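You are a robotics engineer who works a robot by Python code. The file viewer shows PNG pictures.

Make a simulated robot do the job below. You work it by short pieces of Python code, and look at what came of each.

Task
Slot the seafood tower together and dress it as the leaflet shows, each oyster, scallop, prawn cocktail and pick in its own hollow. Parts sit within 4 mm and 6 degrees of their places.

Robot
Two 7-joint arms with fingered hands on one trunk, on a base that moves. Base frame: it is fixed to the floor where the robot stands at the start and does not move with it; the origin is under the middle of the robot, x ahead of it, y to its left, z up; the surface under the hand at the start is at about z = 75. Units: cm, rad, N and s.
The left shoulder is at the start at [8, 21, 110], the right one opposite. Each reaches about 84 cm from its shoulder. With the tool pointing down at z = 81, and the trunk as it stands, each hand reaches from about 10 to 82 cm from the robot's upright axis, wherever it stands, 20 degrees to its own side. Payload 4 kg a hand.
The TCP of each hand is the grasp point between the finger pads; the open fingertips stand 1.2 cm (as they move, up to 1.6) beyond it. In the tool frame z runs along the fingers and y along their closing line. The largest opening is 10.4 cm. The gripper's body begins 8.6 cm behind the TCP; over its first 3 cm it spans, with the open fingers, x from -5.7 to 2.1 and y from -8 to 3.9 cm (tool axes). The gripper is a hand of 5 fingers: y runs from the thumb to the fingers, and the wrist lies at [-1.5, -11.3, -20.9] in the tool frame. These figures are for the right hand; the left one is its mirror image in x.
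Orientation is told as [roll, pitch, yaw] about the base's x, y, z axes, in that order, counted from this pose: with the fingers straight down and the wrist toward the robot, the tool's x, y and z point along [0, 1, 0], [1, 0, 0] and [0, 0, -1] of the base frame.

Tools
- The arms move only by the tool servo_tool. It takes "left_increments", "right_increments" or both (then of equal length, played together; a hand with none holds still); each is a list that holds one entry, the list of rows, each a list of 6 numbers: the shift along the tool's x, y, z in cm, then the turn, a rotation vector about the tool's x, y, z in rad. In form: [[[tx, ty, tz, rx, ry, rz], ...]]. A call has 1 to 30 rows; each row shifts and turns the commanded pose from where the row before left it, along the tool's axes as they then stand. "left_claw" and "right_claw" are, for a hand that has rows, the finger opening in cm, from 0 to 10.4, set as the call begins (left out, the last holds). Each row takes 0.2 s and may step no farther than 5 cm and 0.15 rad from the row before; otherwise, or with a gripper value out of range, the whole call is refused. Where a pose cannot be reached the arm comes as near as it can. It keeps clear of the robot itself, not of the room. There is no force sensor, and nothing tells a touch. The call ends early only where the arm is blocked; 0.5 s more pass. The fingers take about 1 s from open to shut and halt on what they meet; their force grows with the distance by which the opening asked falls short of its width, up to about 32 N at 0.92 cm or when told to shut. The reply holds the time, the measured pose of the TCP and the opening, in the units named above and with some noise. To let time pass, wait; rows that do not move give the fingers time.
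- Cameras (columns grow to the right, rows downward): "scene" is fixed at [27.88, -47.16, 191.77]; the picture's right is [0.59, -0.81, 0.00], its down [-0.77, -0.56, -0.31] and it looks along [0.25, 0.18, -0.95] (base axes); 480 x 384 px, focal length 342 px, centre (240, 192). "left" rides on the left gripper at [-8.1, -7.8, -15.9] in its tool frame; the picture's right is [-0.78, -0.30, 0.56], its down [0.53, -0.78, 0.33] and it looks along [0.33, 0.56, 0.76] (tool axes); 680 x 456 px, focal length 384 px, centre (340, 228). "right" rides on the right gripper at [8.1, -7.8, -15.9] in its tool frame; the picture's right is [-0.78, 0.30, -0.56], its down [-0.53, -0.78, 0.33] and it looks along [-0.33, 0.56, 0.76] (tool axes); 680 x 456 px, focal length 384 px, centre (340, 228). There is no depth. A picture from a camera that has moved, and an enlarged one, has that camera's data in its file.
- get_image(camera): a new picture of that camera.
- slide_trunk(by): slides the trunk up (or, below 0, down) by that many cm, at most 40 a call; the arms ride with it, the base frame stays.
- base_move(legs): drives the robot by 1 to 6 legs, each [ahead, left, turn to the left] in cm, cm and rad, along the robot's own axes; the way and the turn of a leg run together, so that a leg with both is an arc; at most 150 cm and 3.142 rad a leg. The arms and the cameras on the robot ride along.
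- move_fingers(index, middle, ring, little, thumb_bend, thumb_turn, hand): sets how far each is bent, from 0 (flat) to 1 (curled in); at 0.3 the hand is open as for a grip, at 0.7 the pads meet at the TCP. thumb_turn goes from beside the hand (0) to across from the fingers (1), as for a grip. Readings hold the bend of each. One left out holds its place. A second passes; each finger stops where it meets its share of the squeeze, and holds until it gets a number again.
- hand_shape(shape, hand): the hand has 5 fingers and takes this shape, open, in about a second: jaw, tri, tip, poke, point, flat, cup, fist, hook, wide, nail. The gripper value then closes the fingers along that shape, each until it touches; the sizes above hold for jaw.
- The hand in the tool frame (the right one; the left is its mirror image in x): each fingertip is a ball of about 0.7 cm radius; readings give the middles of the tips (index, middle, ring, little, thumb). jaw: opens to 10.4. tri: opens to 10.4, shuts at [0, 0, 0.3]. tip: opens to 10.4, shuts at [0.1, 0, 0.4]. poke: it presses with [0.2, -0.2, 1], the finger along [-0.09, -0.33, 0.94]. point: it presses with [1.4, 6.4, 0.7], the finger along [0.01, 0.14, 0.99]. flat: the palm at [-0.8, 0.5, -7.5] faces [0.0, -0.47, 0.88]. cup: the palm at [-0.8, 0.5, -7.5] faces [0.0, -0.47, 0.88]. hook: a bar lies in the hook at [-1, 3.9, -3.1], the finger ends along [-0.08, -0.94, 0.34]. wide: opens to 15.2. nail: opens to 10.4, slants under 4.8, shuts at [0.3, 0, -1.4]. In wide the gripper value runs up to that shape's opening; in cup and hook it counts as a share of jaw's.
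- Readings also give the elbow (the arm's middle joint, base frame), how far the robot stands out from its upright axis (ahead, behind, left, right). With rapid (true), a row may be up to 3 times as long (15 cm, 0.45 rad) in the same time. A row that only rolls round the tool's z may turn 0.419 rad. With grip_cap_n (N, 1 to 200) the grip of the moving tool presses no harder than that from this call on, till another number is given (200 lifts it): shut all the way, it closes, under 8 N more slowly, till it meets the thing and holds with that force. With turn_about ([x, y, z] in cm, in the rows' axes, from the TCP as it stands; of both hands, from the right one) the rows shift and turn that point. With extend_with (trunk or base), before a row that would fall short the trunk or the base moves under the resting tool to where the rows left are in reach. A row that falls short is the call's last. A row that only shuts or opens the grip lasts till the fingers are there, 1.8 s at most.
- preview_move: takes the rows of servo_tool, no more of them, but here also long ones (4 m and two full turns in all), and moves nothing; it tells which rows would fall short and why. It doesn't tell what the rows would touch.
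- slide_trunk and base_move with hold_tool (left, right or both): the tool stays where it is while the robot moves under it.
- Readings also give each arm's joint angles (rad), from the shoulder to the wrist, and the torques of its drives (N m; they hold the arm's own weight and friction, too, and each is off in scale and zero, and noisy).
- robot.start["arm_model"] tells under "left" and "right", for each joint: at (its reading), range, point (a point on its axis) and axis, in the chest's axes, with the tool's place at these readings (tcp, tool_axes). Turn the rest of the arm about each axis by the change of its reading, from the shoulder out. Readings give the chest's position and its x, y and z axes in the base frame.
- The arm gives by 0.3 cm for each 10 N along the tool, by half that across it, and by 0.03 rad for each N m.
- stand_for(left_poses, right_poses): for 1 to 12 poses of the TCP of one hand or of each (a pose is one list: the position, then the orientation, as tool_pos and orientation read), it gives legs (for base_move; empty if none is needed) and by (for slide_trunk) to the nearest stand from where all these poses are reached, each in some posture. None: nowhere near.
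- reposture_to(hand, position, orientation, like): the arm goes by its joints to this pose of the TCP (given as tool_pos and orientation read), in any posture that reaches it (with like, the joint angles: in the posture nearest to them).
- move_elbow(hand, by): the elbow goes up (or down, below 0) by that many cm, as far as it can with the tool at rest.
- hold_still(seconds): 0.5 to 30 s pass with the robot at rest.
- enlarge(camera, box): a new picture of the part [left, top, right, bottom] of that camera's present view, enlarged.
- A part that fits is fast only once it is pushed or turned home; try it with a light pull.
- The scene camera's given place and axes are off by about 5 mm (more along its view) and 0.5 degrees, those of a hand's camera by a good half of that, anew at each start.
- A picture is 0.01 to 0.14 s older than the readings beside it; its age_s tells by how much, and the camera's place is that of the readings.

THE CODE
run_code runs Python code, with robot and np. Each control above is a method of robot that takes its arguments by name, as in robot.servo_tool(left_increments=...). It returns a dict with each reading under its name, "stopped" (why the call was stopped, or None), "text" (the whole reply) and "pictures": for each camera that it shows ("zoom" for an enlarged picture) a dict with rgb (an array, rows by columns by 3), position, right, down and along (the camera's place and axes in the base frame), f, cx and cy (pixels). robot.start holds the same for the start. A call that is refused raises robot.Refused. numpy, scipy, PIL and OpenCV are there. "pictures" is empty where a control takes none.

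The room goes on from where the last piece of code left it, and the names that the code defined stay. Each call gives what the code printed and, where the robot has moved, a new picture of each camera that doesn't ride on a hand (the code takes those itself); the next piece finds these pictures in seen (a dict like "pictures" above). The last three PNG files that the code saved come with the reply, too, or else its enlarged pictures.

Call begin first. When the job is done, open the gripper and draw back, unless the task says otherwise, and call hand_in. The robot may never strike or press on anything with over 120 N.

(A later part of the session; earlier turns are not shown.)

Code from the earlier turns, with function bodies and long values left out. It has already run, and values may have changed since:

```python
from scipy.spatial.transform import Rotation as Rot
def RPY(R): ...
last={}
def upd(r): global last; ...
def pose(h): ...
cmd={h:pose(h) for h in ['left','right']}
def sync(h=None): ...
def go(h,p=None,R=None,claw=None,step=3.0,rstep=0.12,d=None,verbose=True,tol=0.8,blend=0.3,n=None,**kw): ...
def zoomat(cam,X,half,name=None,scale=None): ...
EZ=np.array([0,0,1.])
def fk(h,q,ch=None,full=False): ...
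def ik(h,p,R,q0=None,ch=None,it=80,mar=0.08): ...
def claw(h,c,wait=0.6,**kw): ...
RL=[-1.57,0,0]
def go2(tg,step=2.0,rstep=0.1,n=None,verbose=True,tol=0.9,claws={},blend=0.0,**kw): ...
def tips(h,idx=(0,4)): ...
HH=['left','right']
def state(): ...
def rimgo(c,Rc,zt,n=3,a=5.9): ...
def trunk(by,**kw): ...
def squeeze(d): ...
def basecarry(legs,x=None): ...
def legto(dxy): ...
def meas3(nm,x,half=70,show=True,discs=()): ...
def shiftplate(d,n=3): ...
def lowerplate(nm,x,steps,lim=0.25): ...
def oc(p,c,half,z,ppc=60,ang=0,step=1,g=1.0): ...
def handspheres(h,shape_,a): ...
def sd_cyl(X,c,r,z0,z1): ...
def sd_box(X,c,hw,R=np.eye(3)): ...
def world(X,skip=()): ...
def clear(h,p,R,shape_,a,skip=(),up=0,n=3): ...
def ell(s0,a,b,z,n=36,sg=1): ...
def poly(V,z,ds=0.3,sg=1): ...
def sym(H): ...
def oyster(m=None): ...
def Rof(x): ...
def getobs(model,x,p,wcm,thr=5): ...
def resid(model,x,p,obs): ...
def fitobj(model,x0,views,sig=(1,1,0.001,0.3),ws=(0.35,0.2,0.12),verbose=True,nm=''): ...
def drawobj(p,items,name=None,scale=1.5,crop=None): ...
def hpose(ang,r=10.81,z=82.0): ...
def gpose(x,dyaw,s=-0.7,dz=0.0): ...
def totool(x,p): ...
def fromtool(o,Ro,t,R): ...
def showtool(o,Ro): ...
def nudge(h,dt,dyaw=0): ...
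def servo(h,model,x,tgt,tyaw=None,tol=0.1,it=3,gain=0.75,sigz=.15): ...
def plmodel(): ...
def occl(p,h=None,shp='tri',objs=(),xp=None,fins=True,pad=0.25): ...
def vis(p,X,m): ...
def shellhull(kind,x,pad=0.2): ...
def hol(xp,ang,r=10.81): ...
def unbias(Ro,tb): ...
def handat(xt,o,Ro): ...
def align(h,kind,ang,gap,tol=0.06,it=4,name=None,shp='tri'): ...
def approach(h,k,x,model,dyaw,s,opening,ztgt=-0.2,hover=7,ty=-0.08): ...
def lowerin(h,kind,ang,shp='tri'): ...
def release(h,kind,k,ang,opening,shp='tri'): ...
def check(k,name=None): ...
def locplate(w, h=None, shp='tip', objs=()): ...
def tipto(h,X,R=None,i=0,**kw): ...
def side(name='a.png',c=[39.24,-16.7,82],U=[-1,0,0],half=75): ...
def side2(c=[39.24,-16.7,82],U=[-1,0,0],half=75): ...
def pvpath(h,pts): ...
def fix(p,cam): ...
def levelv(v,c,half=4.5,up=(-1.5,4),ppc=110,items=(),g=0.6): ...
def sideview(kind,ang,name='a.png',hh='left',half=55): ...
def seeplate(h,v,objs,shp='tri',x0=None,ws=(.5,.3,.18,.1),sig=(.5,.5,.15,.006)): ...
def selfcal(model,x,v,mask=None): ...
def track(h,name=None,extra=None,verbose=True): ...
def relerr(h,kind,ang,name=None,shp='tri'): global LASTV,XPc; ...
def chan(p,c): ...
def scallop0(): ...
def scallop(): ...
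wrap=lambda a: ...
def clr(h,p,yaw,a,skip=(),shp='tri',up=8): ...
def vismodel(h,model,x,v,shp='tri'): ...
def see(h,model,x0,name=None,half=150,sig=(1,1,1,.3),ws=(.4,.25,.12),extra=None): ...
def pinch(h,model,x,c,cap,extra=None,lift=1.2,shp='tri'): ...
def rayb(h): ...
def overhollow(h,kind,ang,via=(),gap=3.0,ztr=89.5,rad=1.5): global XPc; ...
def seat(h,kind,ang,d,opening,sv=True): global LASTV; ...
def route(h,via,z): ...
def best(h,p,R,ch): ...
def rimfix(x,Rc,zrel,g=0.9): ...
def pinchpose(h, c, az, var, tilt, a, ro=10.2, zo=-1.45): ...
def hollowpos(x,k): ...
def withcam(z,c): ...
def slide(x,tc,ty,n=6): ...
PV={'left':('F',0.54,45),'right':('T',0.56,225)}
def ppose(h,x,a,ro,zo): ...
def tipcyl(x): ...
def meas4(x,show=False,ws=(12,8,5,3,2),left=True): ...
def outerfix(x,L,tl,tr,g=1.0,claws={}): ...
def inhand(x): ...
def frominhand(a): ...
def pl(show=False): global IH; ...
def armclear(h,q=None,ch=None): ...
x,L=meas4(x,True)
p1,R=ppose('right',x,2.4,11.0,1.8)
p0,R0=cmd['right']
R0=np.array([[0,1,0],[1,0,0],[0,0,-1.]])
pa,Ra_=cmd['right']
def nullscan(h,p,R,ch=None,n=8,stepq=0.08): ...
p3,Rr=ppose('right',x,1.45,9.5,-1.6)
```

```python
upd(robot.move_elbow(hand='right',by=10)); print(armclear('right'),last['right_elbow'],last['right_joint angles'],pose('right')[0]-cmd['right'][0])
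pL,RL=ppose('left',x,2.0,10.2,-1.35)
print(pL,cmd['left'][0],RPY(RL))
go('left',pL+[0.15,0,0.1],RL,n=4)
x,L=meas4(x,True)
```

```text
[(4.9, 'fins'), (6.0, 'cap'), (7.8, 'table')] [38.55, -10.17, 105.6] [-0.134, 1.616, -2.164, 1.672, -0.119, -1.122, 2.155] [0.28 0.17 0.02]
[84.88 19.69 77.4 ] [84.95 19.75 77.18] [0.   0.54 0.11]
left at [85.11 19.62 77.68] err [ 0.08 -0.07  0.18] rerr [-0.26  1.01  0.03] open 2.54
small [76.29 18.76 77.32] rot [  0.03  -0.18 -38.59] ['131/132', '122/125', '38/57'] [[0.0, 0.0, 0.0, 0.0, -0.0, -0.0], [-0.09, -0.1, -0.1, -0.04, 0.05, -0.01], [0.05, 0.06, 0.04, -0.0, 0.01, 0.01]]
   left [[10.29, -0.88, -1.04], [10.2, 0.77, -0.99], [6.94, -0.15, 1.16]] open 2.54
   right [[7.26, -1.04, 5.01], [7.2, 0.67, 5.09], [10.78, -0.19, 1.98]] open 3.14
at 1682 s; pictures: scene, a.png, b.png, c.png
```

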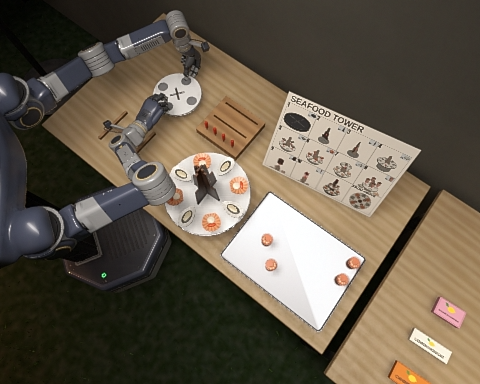

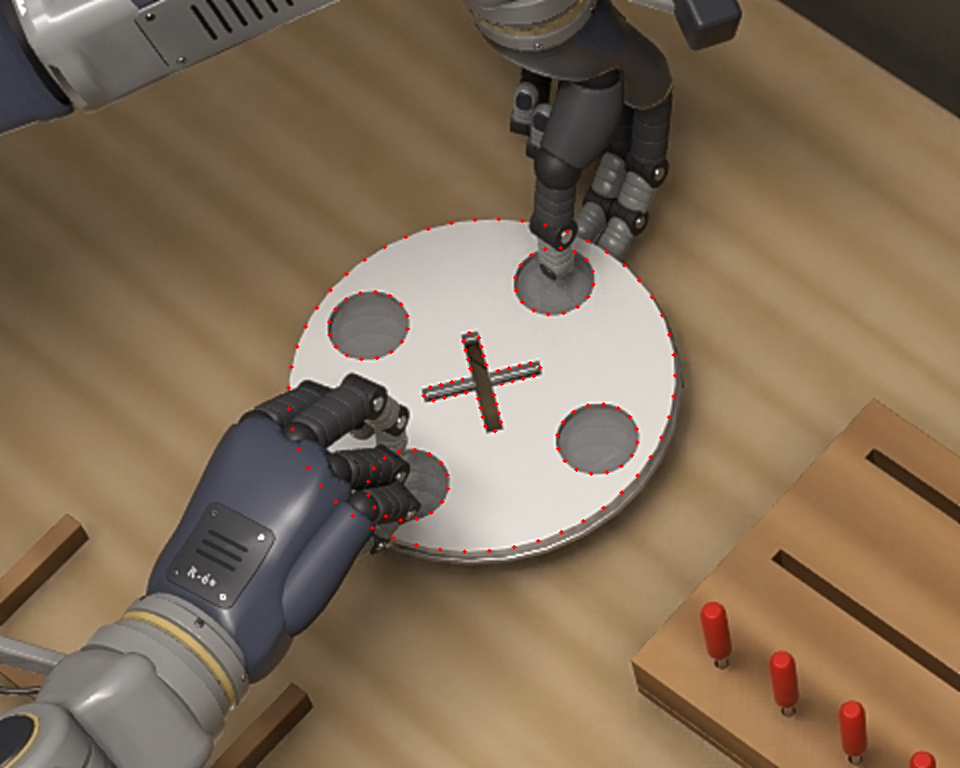

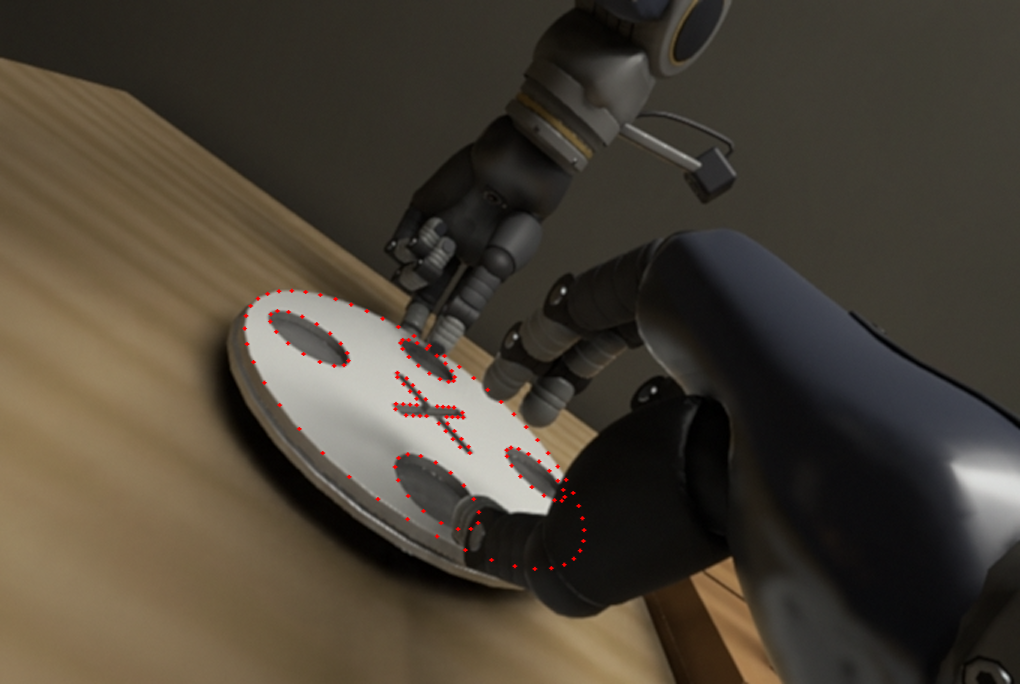

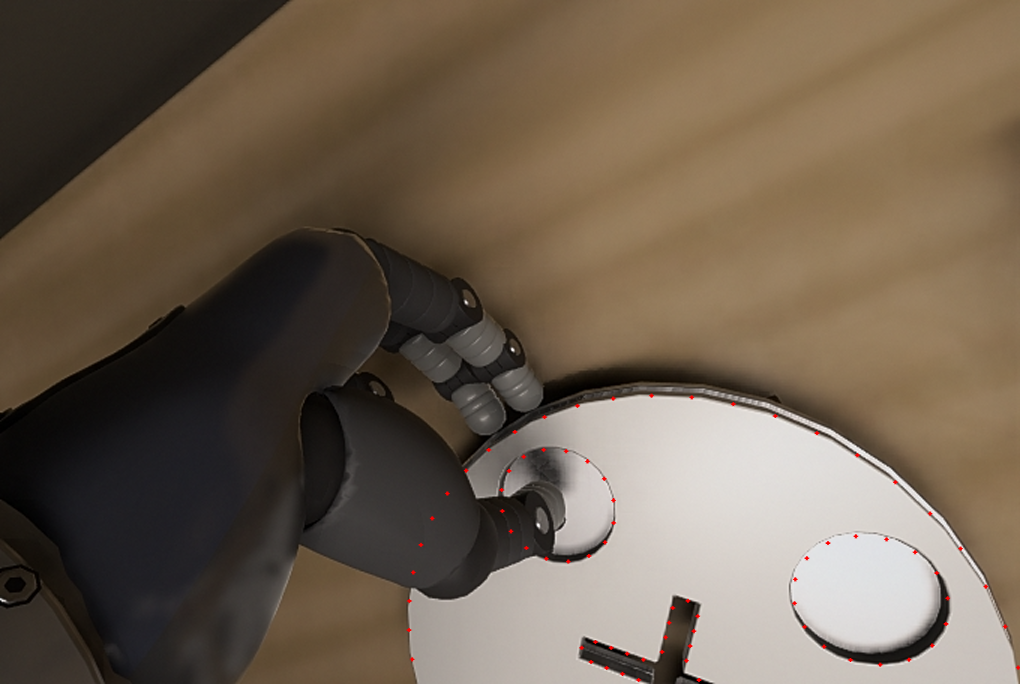

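```python
claw('right',2.4)
x[2]=77.38; x[3:5]=0
pr,Rr=ppose('right',x,2.0,10.9,-0.6)
go('right',pr,Rr,n=5); print(armclear('right'),last['right_elbow'])
x,L=meas4(x,False)
outerfix(x,L,None,(10.8,-1.45))
x,L=meas4(x,True); print(armclear('right'),last['right_elbow'],tips('right'),tips('left'))
```

```text
right open 2.35 [0.61, 0.61, 0.95, 0.96, 0.61, 1.0] [[0.79, 1.91, 0.38], [-0.99, 1.87, 0.43], [-2.49, -0.78, -5.47], [-3.61, -0.78, -6.18], [-0.06, -1.96, 0.3]]
right at [66.87 17.8  78.36] err [ 0.18  0.12 -0.02] rerr [ 0.05  0.29 -0.32] open 2.35
[(3.6, 'cap'), (4.5, 'fins'), (5.0, 'table')] [38.76, -9.77, 103.55]
small [76.27 18.74 77.36] rot [ -0.01  -0.21 -38.54] ['130/132', '108/116', '32/58'] [[0.0, 0.0, 0.0, 0.0, -0.0, 0.0], [-0.03, -0.08, -0.11, -0.02, 0.04, -0.02], [0.02, 0.05, 0.05, -0.0, 0.01, 0.01]]
   left [[10.31, -0.87, -1.07], [10.22, 0.78, -1.01], [6.95, -0.13, 1.13]] open 2.54
   right [[7.79, -0.9, 2.05], [7.79, 0.88, 1.98], [10.67, -0.08, -0.54]] open 2.35
small [76.27 18.75 77.35] rot [  0.02  -0.21 -38.58] ['133/135', '99/111', '37/57'] [[0.0, 0.0, 0.0, 0.0, -0.0, 0.0], [-0.03, -0.1, -0.11, -0.03, 0.06, -0.02], [0.03, 0.05, 0.04, -0.01, 0.01, 0.0]]
   left [[10.3, -0.86, -1.08], [10.21, 0.79, -1.03], [6.95, -0.13, 1.12]] open 2.54
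   right [[7.92, -0.89, 1.19], [7.93, 0.89, 1.12], [10.81, -0.07, -1.4]] open 2.37
[(2.8, 'cap'), (4.1, 'table'), (4.4, 'fins')] [38.69, -10.0, 102.55] [[68.3  18.75 78.51]
 [65.53 17.6  75.92]] [[86.61 19.04 76.29]
 [83.19 19.4  78.49]]
at 1687 s; pictures: scene, a.png, b.png, c.png
```

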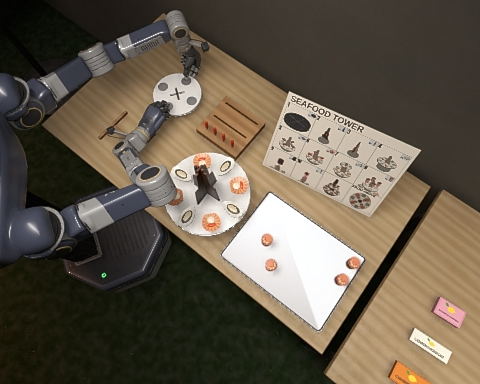

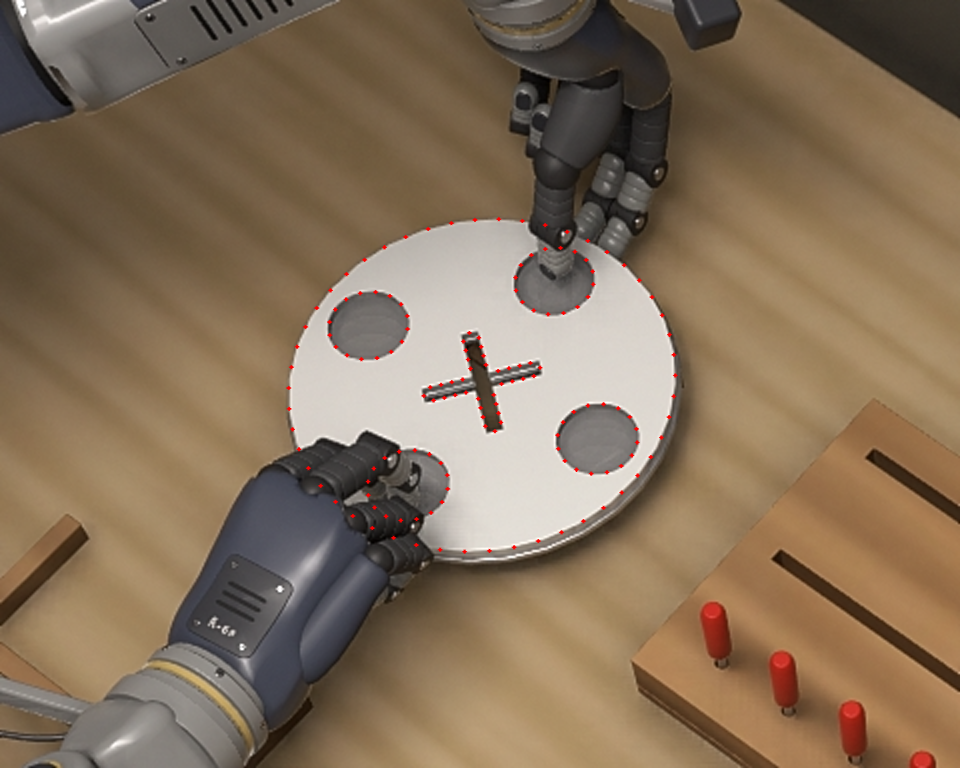

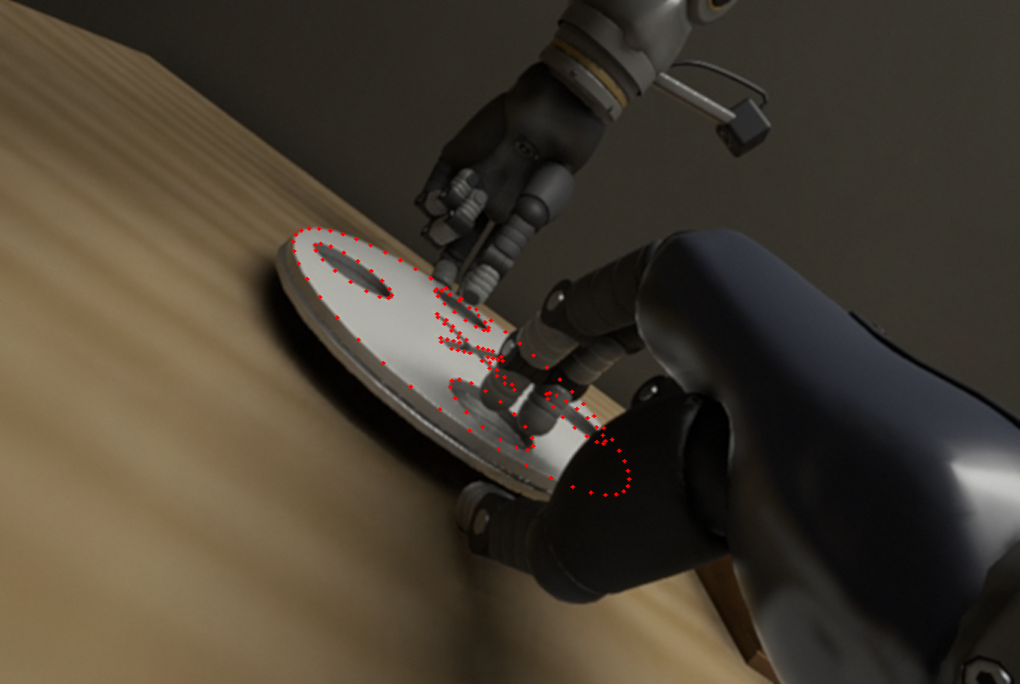

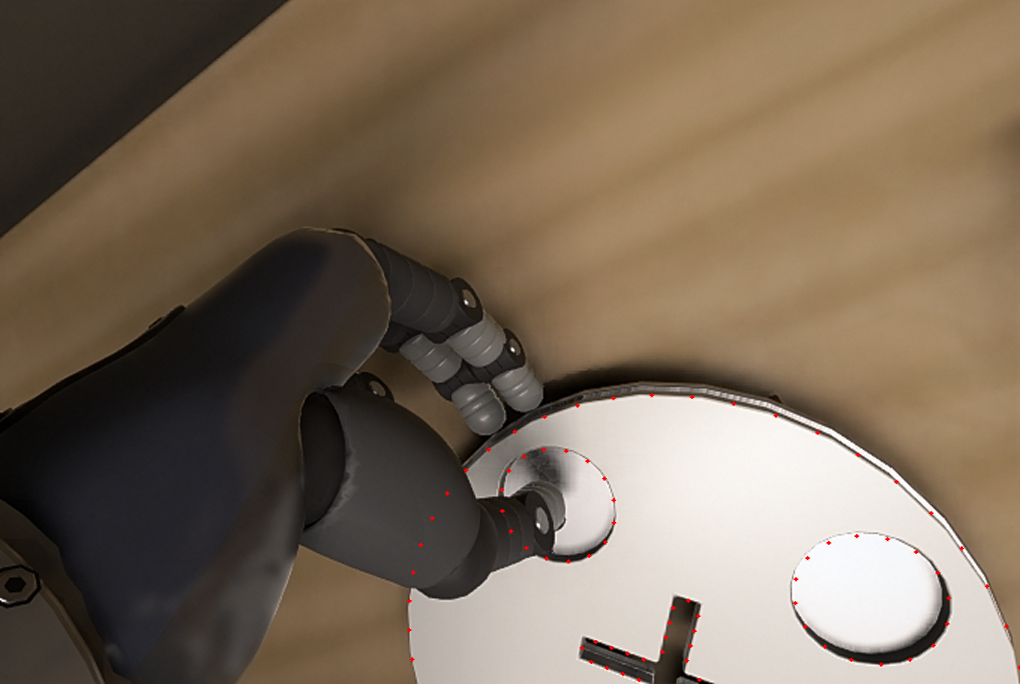

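```python
outerfix(x,L,(10.3,-1.35),(10.7,-1.65))
x,L=meas4(x,False); print(pose('right')[0]-cmd['right'][0],tips('right')[1],last['right_fingertips'][4])
outerfix(x,L,(10.15,-1.4),(10.1,-1.65))
x,L=meas4(x,False); print(pose('right')[0]-cmd['right'][0],tips('right')[1],last['right_fingertips'][4])
zoomat('right',tips('right')[1],90,'a.png')
```

```text
small [76.28 18.74 77.34] rot [  0.05  -0.21 -38.49] ['132/135', '100/109', '33/56'] [[0.0, -0.0, 0.0, 0.0, -0.0, -0.0], [-0.01, 0.04, -0.11, -0.03, 0.05, 0.01], [-0.02, -0.02, 0.07, -0.0, 0.02, 0.0]]
   left [[10.34, -0.72, -1.42], [10.25, 0.93, -1.36], [6.99, 0.02, 0.78]] open 2.54
   right [[7.89, -0.79, 1.05], [7.9, 0.99, 0.98], [10.69, 0.02, -1.57]] open 2.41
[0.11 0.08 0.12] [65.66 17.51 75.74] [-0.05, -1.92, 0.38]
small [76.27 18.73 77.36] rot [ -0.03  -0.16 -38.53] ['130/133', '99/107', '31/59'] [[-0.0, 0.0, 0.0, 0.0, 0.0, 0.0], [-0.02, -0.02, -0.12, -0.03, 0.05, 0.0], [0.06, 0.01, 0.09, -0.0, 0.02, 0.0]]
   left [[10.1, -0.85, -1.37], [10.01, 0.8, -1.31], [6.75, -0.11, 0.83]] open 2.54
   right [[7.31, -0.89, 1.15], [7.32, 0.89, 1.08], [10.21, -0.12, -1.51]] open 2.48
[0.08 0.12 0.34] [66.11 17.7  75.84] [-0.01, -2.02, 0.34]
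at 1690 s; pictures: scene, a.png
```

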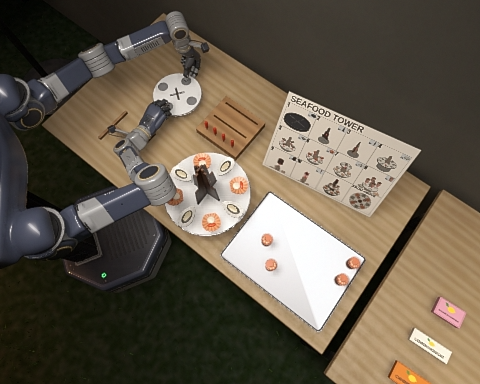

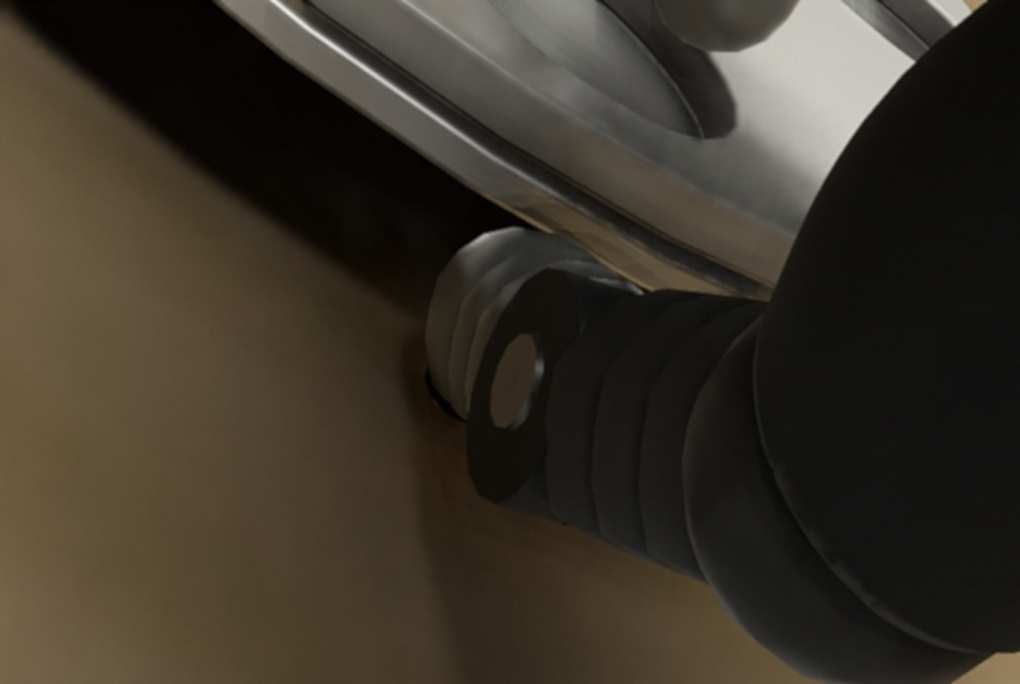

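```python
u=np.array([np.cos(x[5]+np.radians(45)),np.sin(x[5]+np.radians(45)),0])
for i in range(2):
    go('right',d=u*0.36+EZ*(0.08 if i==0 else 0),n=2,verbose=False); upd(robot.hold_still(seconds=0.5))
    x,L=meas4(x,False); print(pose('right')[0]-cmd['right'][0],tips('right')[1],last['right_fingertips'][4])
zoomat('right',tips('right')[1],90,'a.png')
```

```text
small [76.28 18.73 77.37] rot [ -0.02  -0.18 -38.62] ['132/134', '99/109', '32/58'] [[0.0, -0.0, 0.0, -0.0, -0.0, -0.0], [-0.06, 0.03, -0.11, -0.03, 0.04, 0.02], [0.05, -0.0, 0.09, -0.0, 0.02, 0.01]]
   left [[10.05, -0.97, -1.35], [9.98, 0.83, -1.31], [6.72, -0.09, 0.84]] open 2.58
   right [[6.95, -0.8, 1.18], [6.95, 0.98, 1.11], [9.84, 0.03, -1.47]] open 2.48
[0.1  0.03 0.29] [66.5  17.6  75.87] [-0.06, -2.01, 0.34]
small [76.55 18.81 77.32] rot [  0.07  -0.26 -38.96] ['131/134', '98/109', '39/59'] [[-0.0, -0.0, 0.0, -0.0, 0.0, 0.0], [0.01, -0.02, -0.09, -0.03, 0.05, -0.01], [0.06, 0.05, 0.08, -0.02, 0.02, 0.01]]
   left [[9.94, -1.01, -1.38], [9.86, 0.87, -1.38], [6.5, -0.1, 0.85]] open 2.52
   right [[7.03, -0.89, 1.14], [7.02, 0.89, 1.06], [9.92, -0.05, -1.51]] open 2.39
[-0.06  0.2   0.18] [66.69 17.81 75.76] [-0.06, -2.01, 0.34]
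at 1693 s; pictures: scene, a.png
```

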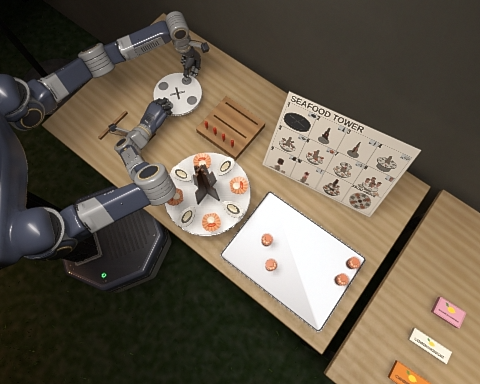

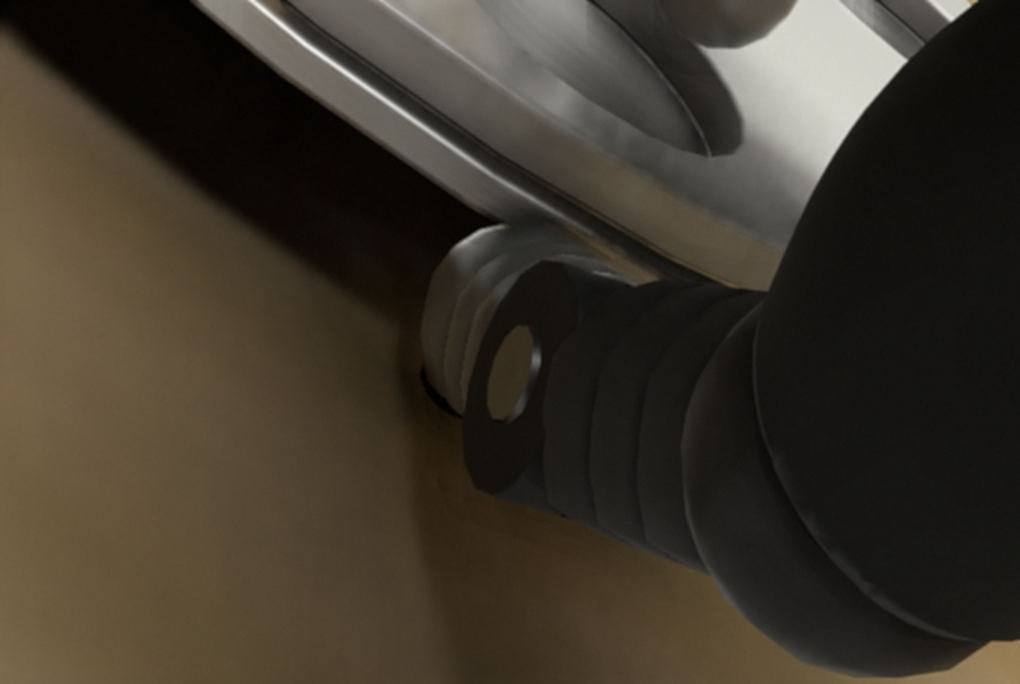

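```python
tg={'right':(cmd['right'][0]-u*0.27-EZ*0.1,cmd['right'][1]),'left':(cmd['left'][0]+u*0.40-EZ*0.2,cmd['left'][1])}
go2(tg,n=1,claws={'right':1.6,'left':1.6},grip_cap_n=14,verbose=False); upd(robot.hold_still(seconds=1.0))
x,L=meas4(x,True); print([pose(h)[0]-cmd[h][0] for h in HH]); print(last['right_fingertips'],last['left_fingertips'])
zoomat('right',tips('right')[1],90,'b.png')
```

```text
small [76.65 18.9  77.42] rot [ -0.39   0.12 -38.36] ['130/132', '93/110', '34/54'] [[-0.0, 0.0, 0.0, 0.0, 0.0, 0.0], [-0.03, -0.03, -0.1, 0.0, 0.03, -0.0], [0.07, 0.01, 0.08, -0.02, 0.03, 0.0]]
   left [[9.94, -1.03, -1.37], [9.9, 0.79, -1.39], [7.87, -0.22, 0.12]] open 1.77
   right [[7.75, -0.83, 0.17], [7.76, 0.88, 0.16], [9.62, -0.04, -1.56]] open 1.65
[array([0.03, 0.08, 0.03]), array([ 0.15,  0.15, -0.15])]
[[0.8, 1.26, 0.25], [-0.91, 1.26, 0.26], [-2.48, -0.6, -6.41], [-3.72, -0.52, -7.0], [-0.02, -1.28, 0.22]] [[-0.93, 1.55, 0.26], [0.89, 1.53, 0.3], [2.52, -0.55, -6.51], [3.69, -0.64, -6.98], [-0.13, -0.99, 0.07]]
at 1694 s; pictures: scene, a.png, c.png, b.png
```

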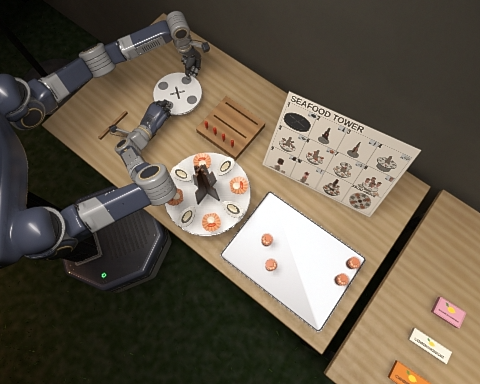

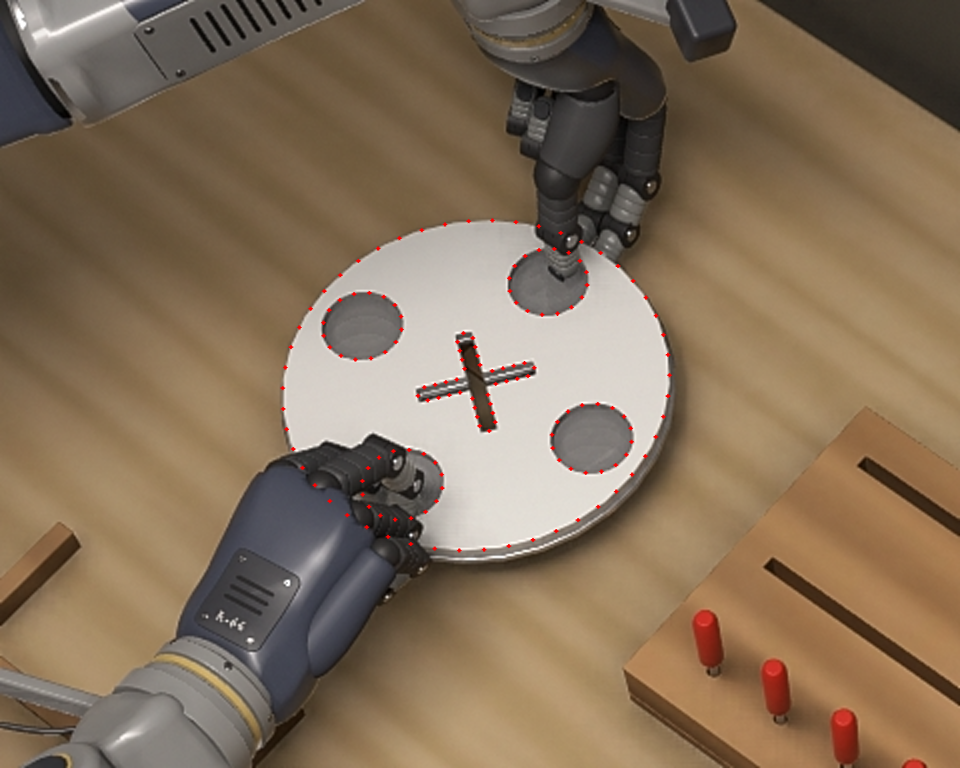

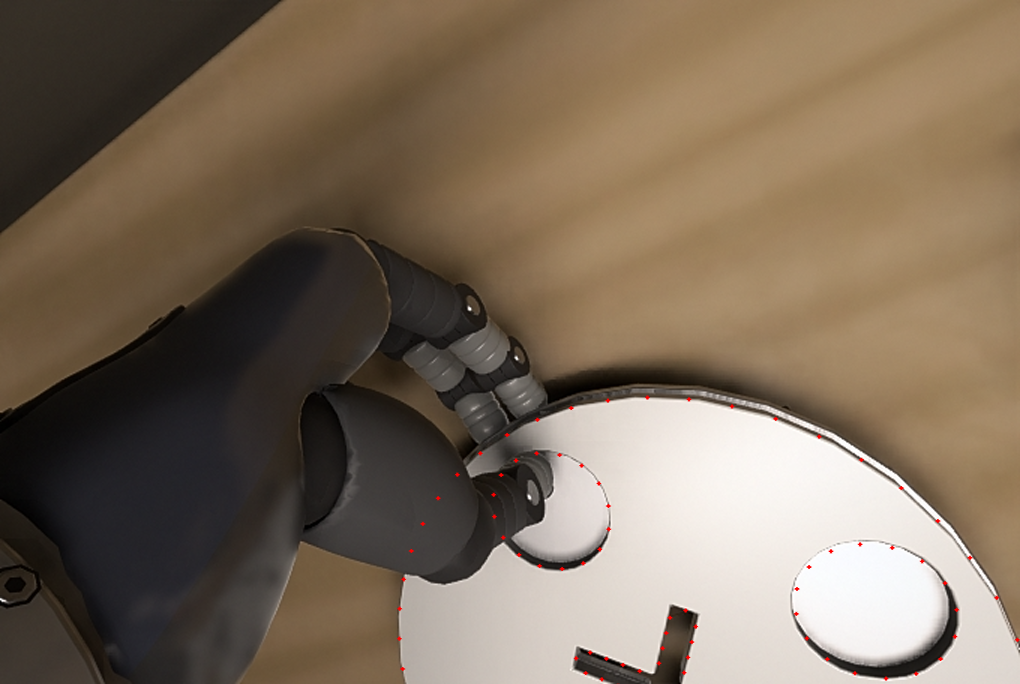

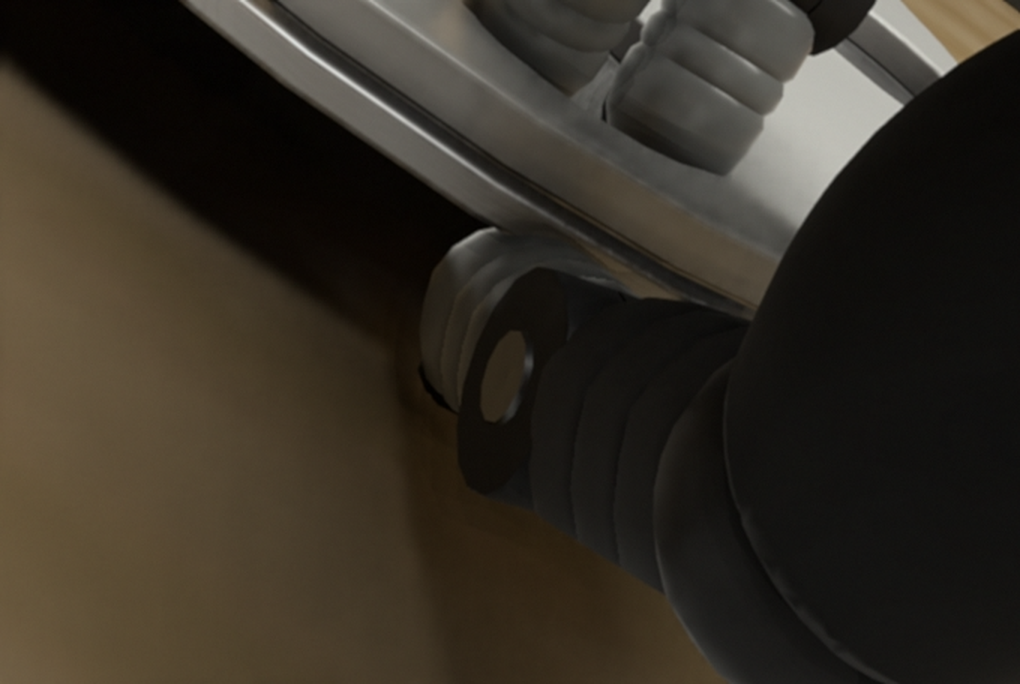

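```python
go2({h:cmd[h] for h in HH},n=1,claws={'right':1.0,'left':1.1},grip_cap_n=14,verbose=False); upd(robot.hold_still(seconds=1.0))
x,L=meas4(x,False); print([pose(h)[0]-cmd[h][0] for h in HH]); print(last['right_fingertips'],last['left_fingertips'])
IH=inhand(x)
trunk(1.0); upd(robot.hold_still(seconds=0.5))
x=pl(True); print([pose(h)[0]-cmd[h][0] for h in HH]); print(last['right_fingertips'],last['left_fingertips'])
zoomat('right',tips('right')[1],90,'b.png')
```

```text
small [76.65 18.9  77.41] rot [ -0.62   0.34 -38.34] ['129/131', '91/106', '32/57'] [[-0.0, 0.0, 0.0, 0.0, 0.0, 0.0], [-0.03, -0.0, -0.07, -0.0, 0.02, 0.01], [0.09, -0.04, 0.04, -0.01, 0.02, 0.0]]
   left [[9.76, -0.95, -1.27], [9.79, 0.87, -1.23], [7.91, -0.15, 0.0]] open 1.54
   right [[7.89, -0.84, -0.01], [7.8, 0.87, 0.18], [9.59, 0.01, -1.53]] open 1.43
[array([0.  , 0.12, 0.01]), array([ 0.14,  0.14, -0.1 ])]
[[0.81, 1.02, 0.31], [-0.89, 1.23, 0.24], [-2.57, -0.43, -6.49], [-3.7, -0.47, -7.0], [-0.06, -1.25, 0.23]] [[-0.89, 1.38, 0.3], [0.93, 1.38, 0.25], [2.46, -0.37, -6.47], [3.75, -0.47, -6.95], [-0.1, -0.86, 0.18]]
small [76.62 18.81 78.51] rot [ -0.55   0.01 -38.45] ['128/132', '88/106', '34/56'] [[-0.0, -0.0, 0.0, -0.0, 0.0, 0.0], [-0.03, 0.03, -0.09, -0.02, 0.04, 0.01], [0.1, -0.0, 0.08, -0.01, 0.03, -0.01]]
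   left [[9.73, -0.97, -1.36], [9.77, 0.85, -1.31], [7.89, -0.18, -0.08]] open 1.58
   right [[7.88, -0.78, -0.01], [7.79, 0.92, 0.17], [9.58, -0.12, -1.52]] open 1.41
[array([-0.04, -0.02,  0.07]), array([ 0.13,  0.01, -0.05])]
[[0.81, 1.02, 0.31], [-0.89, 1.23, 0.24], [-2.57, -0.43, -6.49], [-3.7, -0.47, -7.0], [0.13, -1.24, 0.21]] [[-0.89, 1.38, 0.3], [0.93, 1.38, 0.25], [2.46, -0.37, -6.47], [3.75, -0.47, -6.95], [-0.1, -0.86, 0.18]]
at 1698 s; pictures: scene, a.png, c.png, b.png
```

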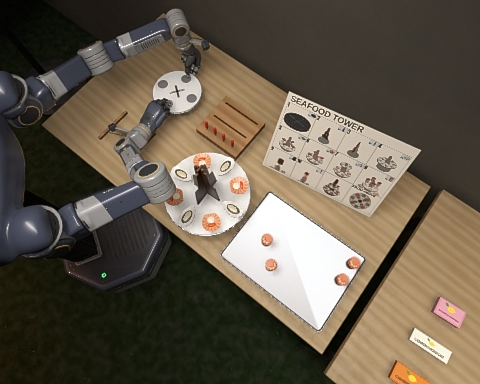

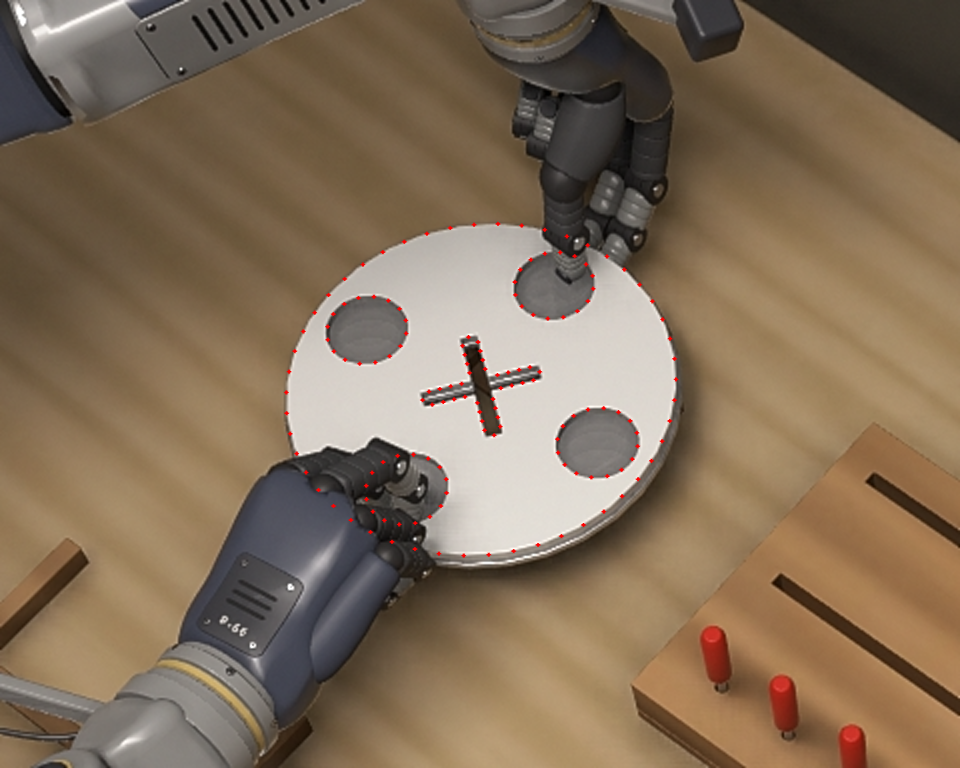

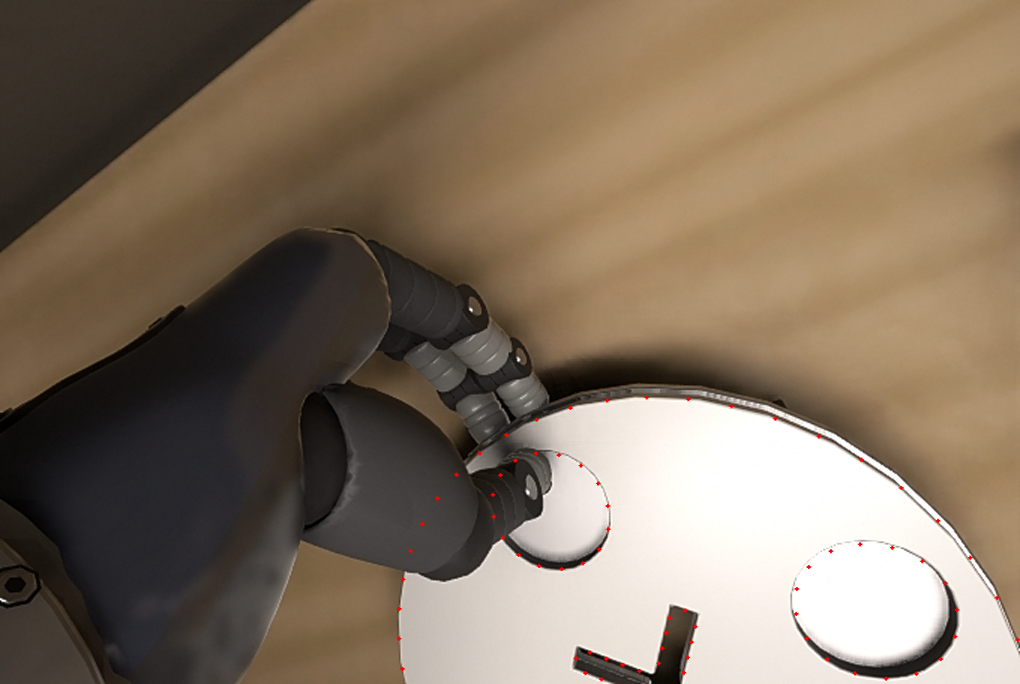

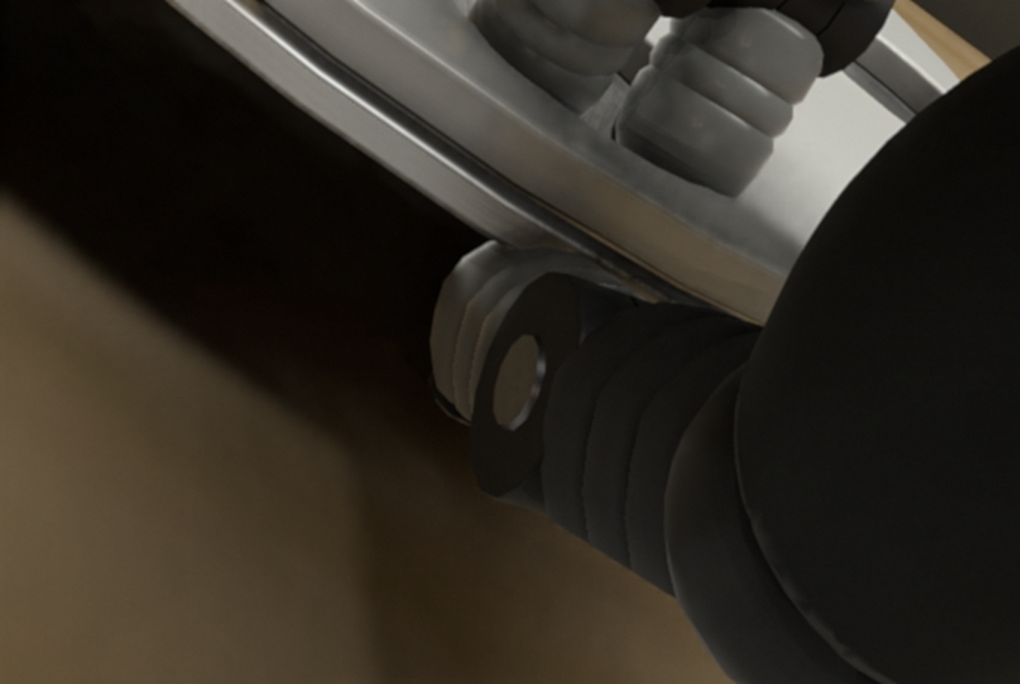

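```python
for i in range(2):
    trunk(1.2); trunk(-1.2)
x=pl(); 
x=basecarry([[0,1.5,0],[0,-1.5,0]],x); x=pl()
x=basecarry([[0,0,0.03],[0,0,-0.03]],x); x=pl()
upd(robot.hold_still(seconds=10)); x=pl(True)
print([pose(h)[0]-cmd[h][0] for h in HH],armclear('right'))
```

```text
small [76.52 19.06 78.53] rot [ -0.77  -0.18 -37.3 ] ['127/131', '88/102', '36/56'] [[-0.0, -0.0, -0.0, -0.0, 0.0, 0.0], [0.01, -0.04, -0.0, -0.03, 0.03, -0.02], [0.17, 0.05, 0.04, 0.01, 0.02, 0.01]]
   left [[9.61, -1.34, -1.28], [9.73, 0.44, -1.29], [7.89, -0.57, 0.05]] open 1.5
   right [[7.84, -0.87, -0.0], [7.83, 0.87, 0.23], [9.6, -0.23, -1.61]] open 1.46
base [16.03 25.35 -0.55] moved [ 0.11 -0.02 -0.  ]
small [76.61 19.08 78.55] rot [ -0.62   0.11 -37.27] ['129/131', '87/103', '34/55'] [[-0.0, -0.0, -0.0, -0.0, 0.0, 0.0], [0.04, 0.03, 0.08, -0.03, 0.02, -0.01], [0.1, 0.04, -0.01, 0.01, -0.0, 0.02]]
   left [[9.7, -1.35, -1.21], [9.81, 0.43, -1.24], [7.98, -0.57, 0.11]] open 1.5
   right [[7.92, -0.88, -0.09], [7.89, 0.95, 0.12], [9.66, -0.15, -1.72]] open 1.46
base [16.03 25.35 -0.55] moved [-0.    0.01  0.  ]
small [76.61 19.07 78.54] rot [ -0.86  -0.12 -37.21] ['130/131', '89/108', '33/55'] [[-0.0, -0.0, -0.0, -0.0, 0.0, 0.0], [0.03, 0.03, 0.07, -0.02, 0.02, -0.01], [0.11, 0.05, -0.0, 0.01, 0.0, 0.02]]
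   left [[9.69, -1.34, -1.21], [9.81, 0.44, -1.22], [7.98, -0.57, 0.12]] open 1.48
   right [[7.88, -0.68, -0.16], [7.9, 0.91, 0.13], [9.74, -0.06, -1.66]] open 1.39
small [76.6  19.06 78.54] rot [ -0.57   0.35 -37.38] ['131/132', '92/106', '31/52'] [[-0.0, -0.0, -0.0, -0.0, 0.0, 0.0], [0.05, 0.05, 0.07, -0.03, 0.02, -0.01], [0.11, 0.04, 0.01, 0.01, 0.01, 0.03]]
   left [[9.63, -1.42, -1.2], [9.71, 0.46, -1.28], [7.94, -0.56, 0.12]] open 1.22
   right [[7.85, -0.72, -0.19], [7.81, 0.89, -0.03], [9.61, -0.04, -1.66]] open 1.44
[array([-0.05,  0.04,  0.22]), array([-0.08,  0.11, -0.17])] [(3.7, 'cap'), (4.6, 'fins'), (4.6, 'table')]
at 1716 s; pictures: scene, a.png, b.png, c.png
```

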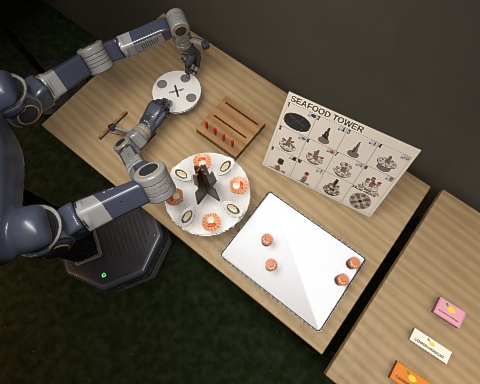

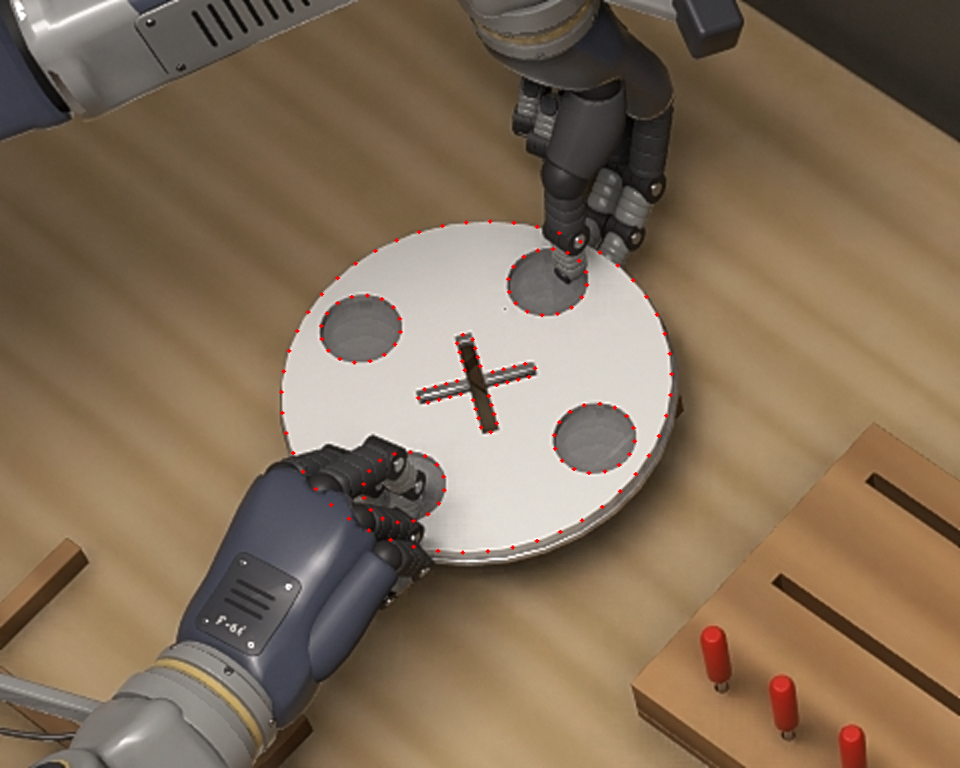

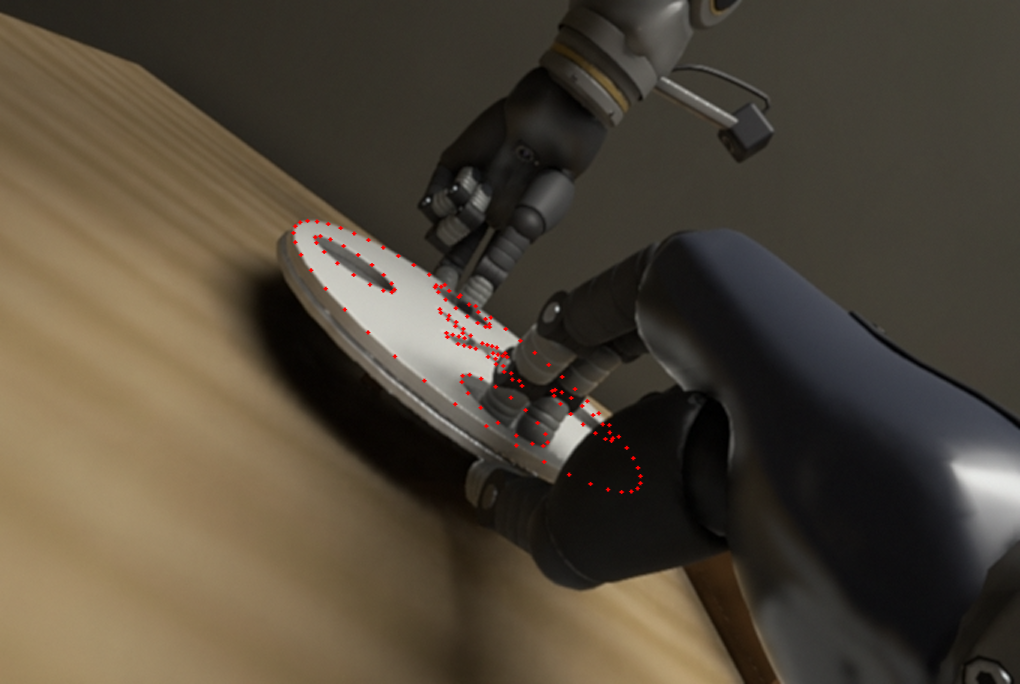

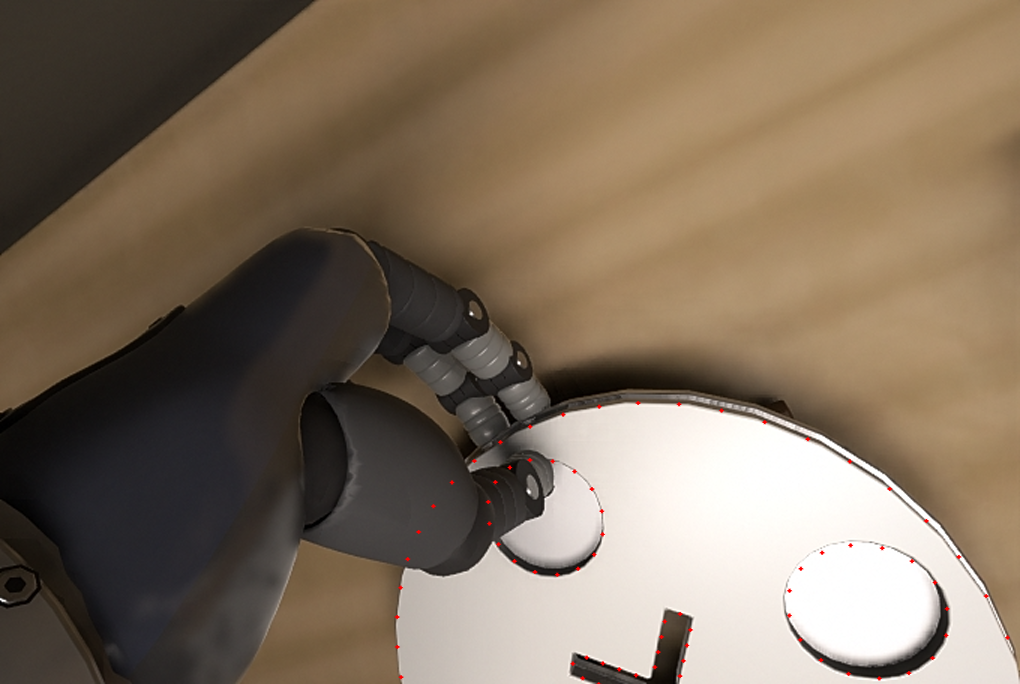

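```python
print(last['left_fingertips'],last['left_bend'])
for i in range(3):
    trunk(1.5); trunk(-1.5)
    x=pl(); print(last['left_fingertips'],last['left_bend'])
zoomat('left',tips('left')[1],90,'a.png');zoomat('right',tips('left')[1],60,'b.png');zoomat('right',tips('right')[1],90,'c.png')
```

```text
[[-0.93, 1.24, 0.39], [0.95, 1.31, 0.43], [2.46, -0.37, -6.47], [3.75, -0.47, -6.95], [-0.11, -0.91, 0.16]] [0.65, 0.65, 1.0, 1.0, 0.66, 1.0]
small [76.59 19.09 78.59] rot [ -0.41   0.36 -37.41] ['129/132', '92/107', '28/52'] [[-0.0, -0.0, -0.0, -0.0, 0.0, 0.0], [0.02, -0.05, -0.02, -0.03, 0.03, -0.02], [0.05, 0.13, 0.06, 0.01, 0.01, -0.01]]
   left [[9.72, -1.47, -1.31], [9.82, 0.32, -1.41], [7.93, -0.64, 0.02]] open 1.26
   right [[7.86, -0.8, -0.08], [7.89, 0.86, 0.04], [9.62, -0.11, -1.55]] open 1.38
[[-0.87, 1.26, 0.39], [0.92, 1.36, 0.43], [2.46, -0.37, -6.47], [3.75, -0.47, -6.95], [-0.09, -0.98, 0.2]] [0.65, 0.65, 1.0, 1.0, 0.66, 1.0]
small [76.64 19.07 78.6 ] rot [ -0.65   0.33 -37.33] ['132/132', '91/107', '34/53'] [[-0.0, 0.0, 0.0, 0.0, 0.0, 0.0], [-0.02, -0.02, -0.13, -0.03, 0.05, -0.02], [0.06, -0.01, 0.1, 0.01, 0.03, 0.02]]
   left [[9.72, -1.33, -1.33], [9.76, 0.49, -1.38], [7.89, -0.51, 0.05]] open 1.31
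   right [[7.82, -0.75, 0.02], [7.86, 0.91, 0.13], [9.58, -0.08, -1.45]] open 1.38
[[-0.9, 1.25, 0.38], [0.92, 1.28, 0.42], [2.46, -0.37, -6.47], [3.75, -0.47, -6.95], [-0.12, -1.04, 0.17]] [0.66, 0.65, 1.0, 1.0, 0.66, 1.0]
small [76.56 19.06 78.59] rot [ -0.8    0.04 -37.2 ] ['132/132', '89/105', '29/53'] [[-0.0, -0.0, -0.0, -0.0, 0.0, 0.0], [-0.04, 0.01, -0.11, -0.04, 0.06, -0.0], [0.13, 0.02, 0.11, 0.01, 0.03, 0.0]]
   left [[9.66, -1.39, -1.42], [9.71, 0.39, -1.43], [7.82, -0.56, 0.01]] open 1.31
   right [[7.72, -0.74, -0.02], [7.72, 0.91, 0.12], [9.51, -0.01, -1.56]] open 1.47
[[-0.91, 1.29, 0.41], [0.87, 1.3, 0.42], [2.46, -0.37, -6.47], [3.75, -0.47, -6.95], [-0.12, -1.04, 0.17]] [0.65, 0.65, 1.0, 1.0, 0.65, 1.0]
at 1721 s; pictures: scene, a.png, b.png, c.png
```

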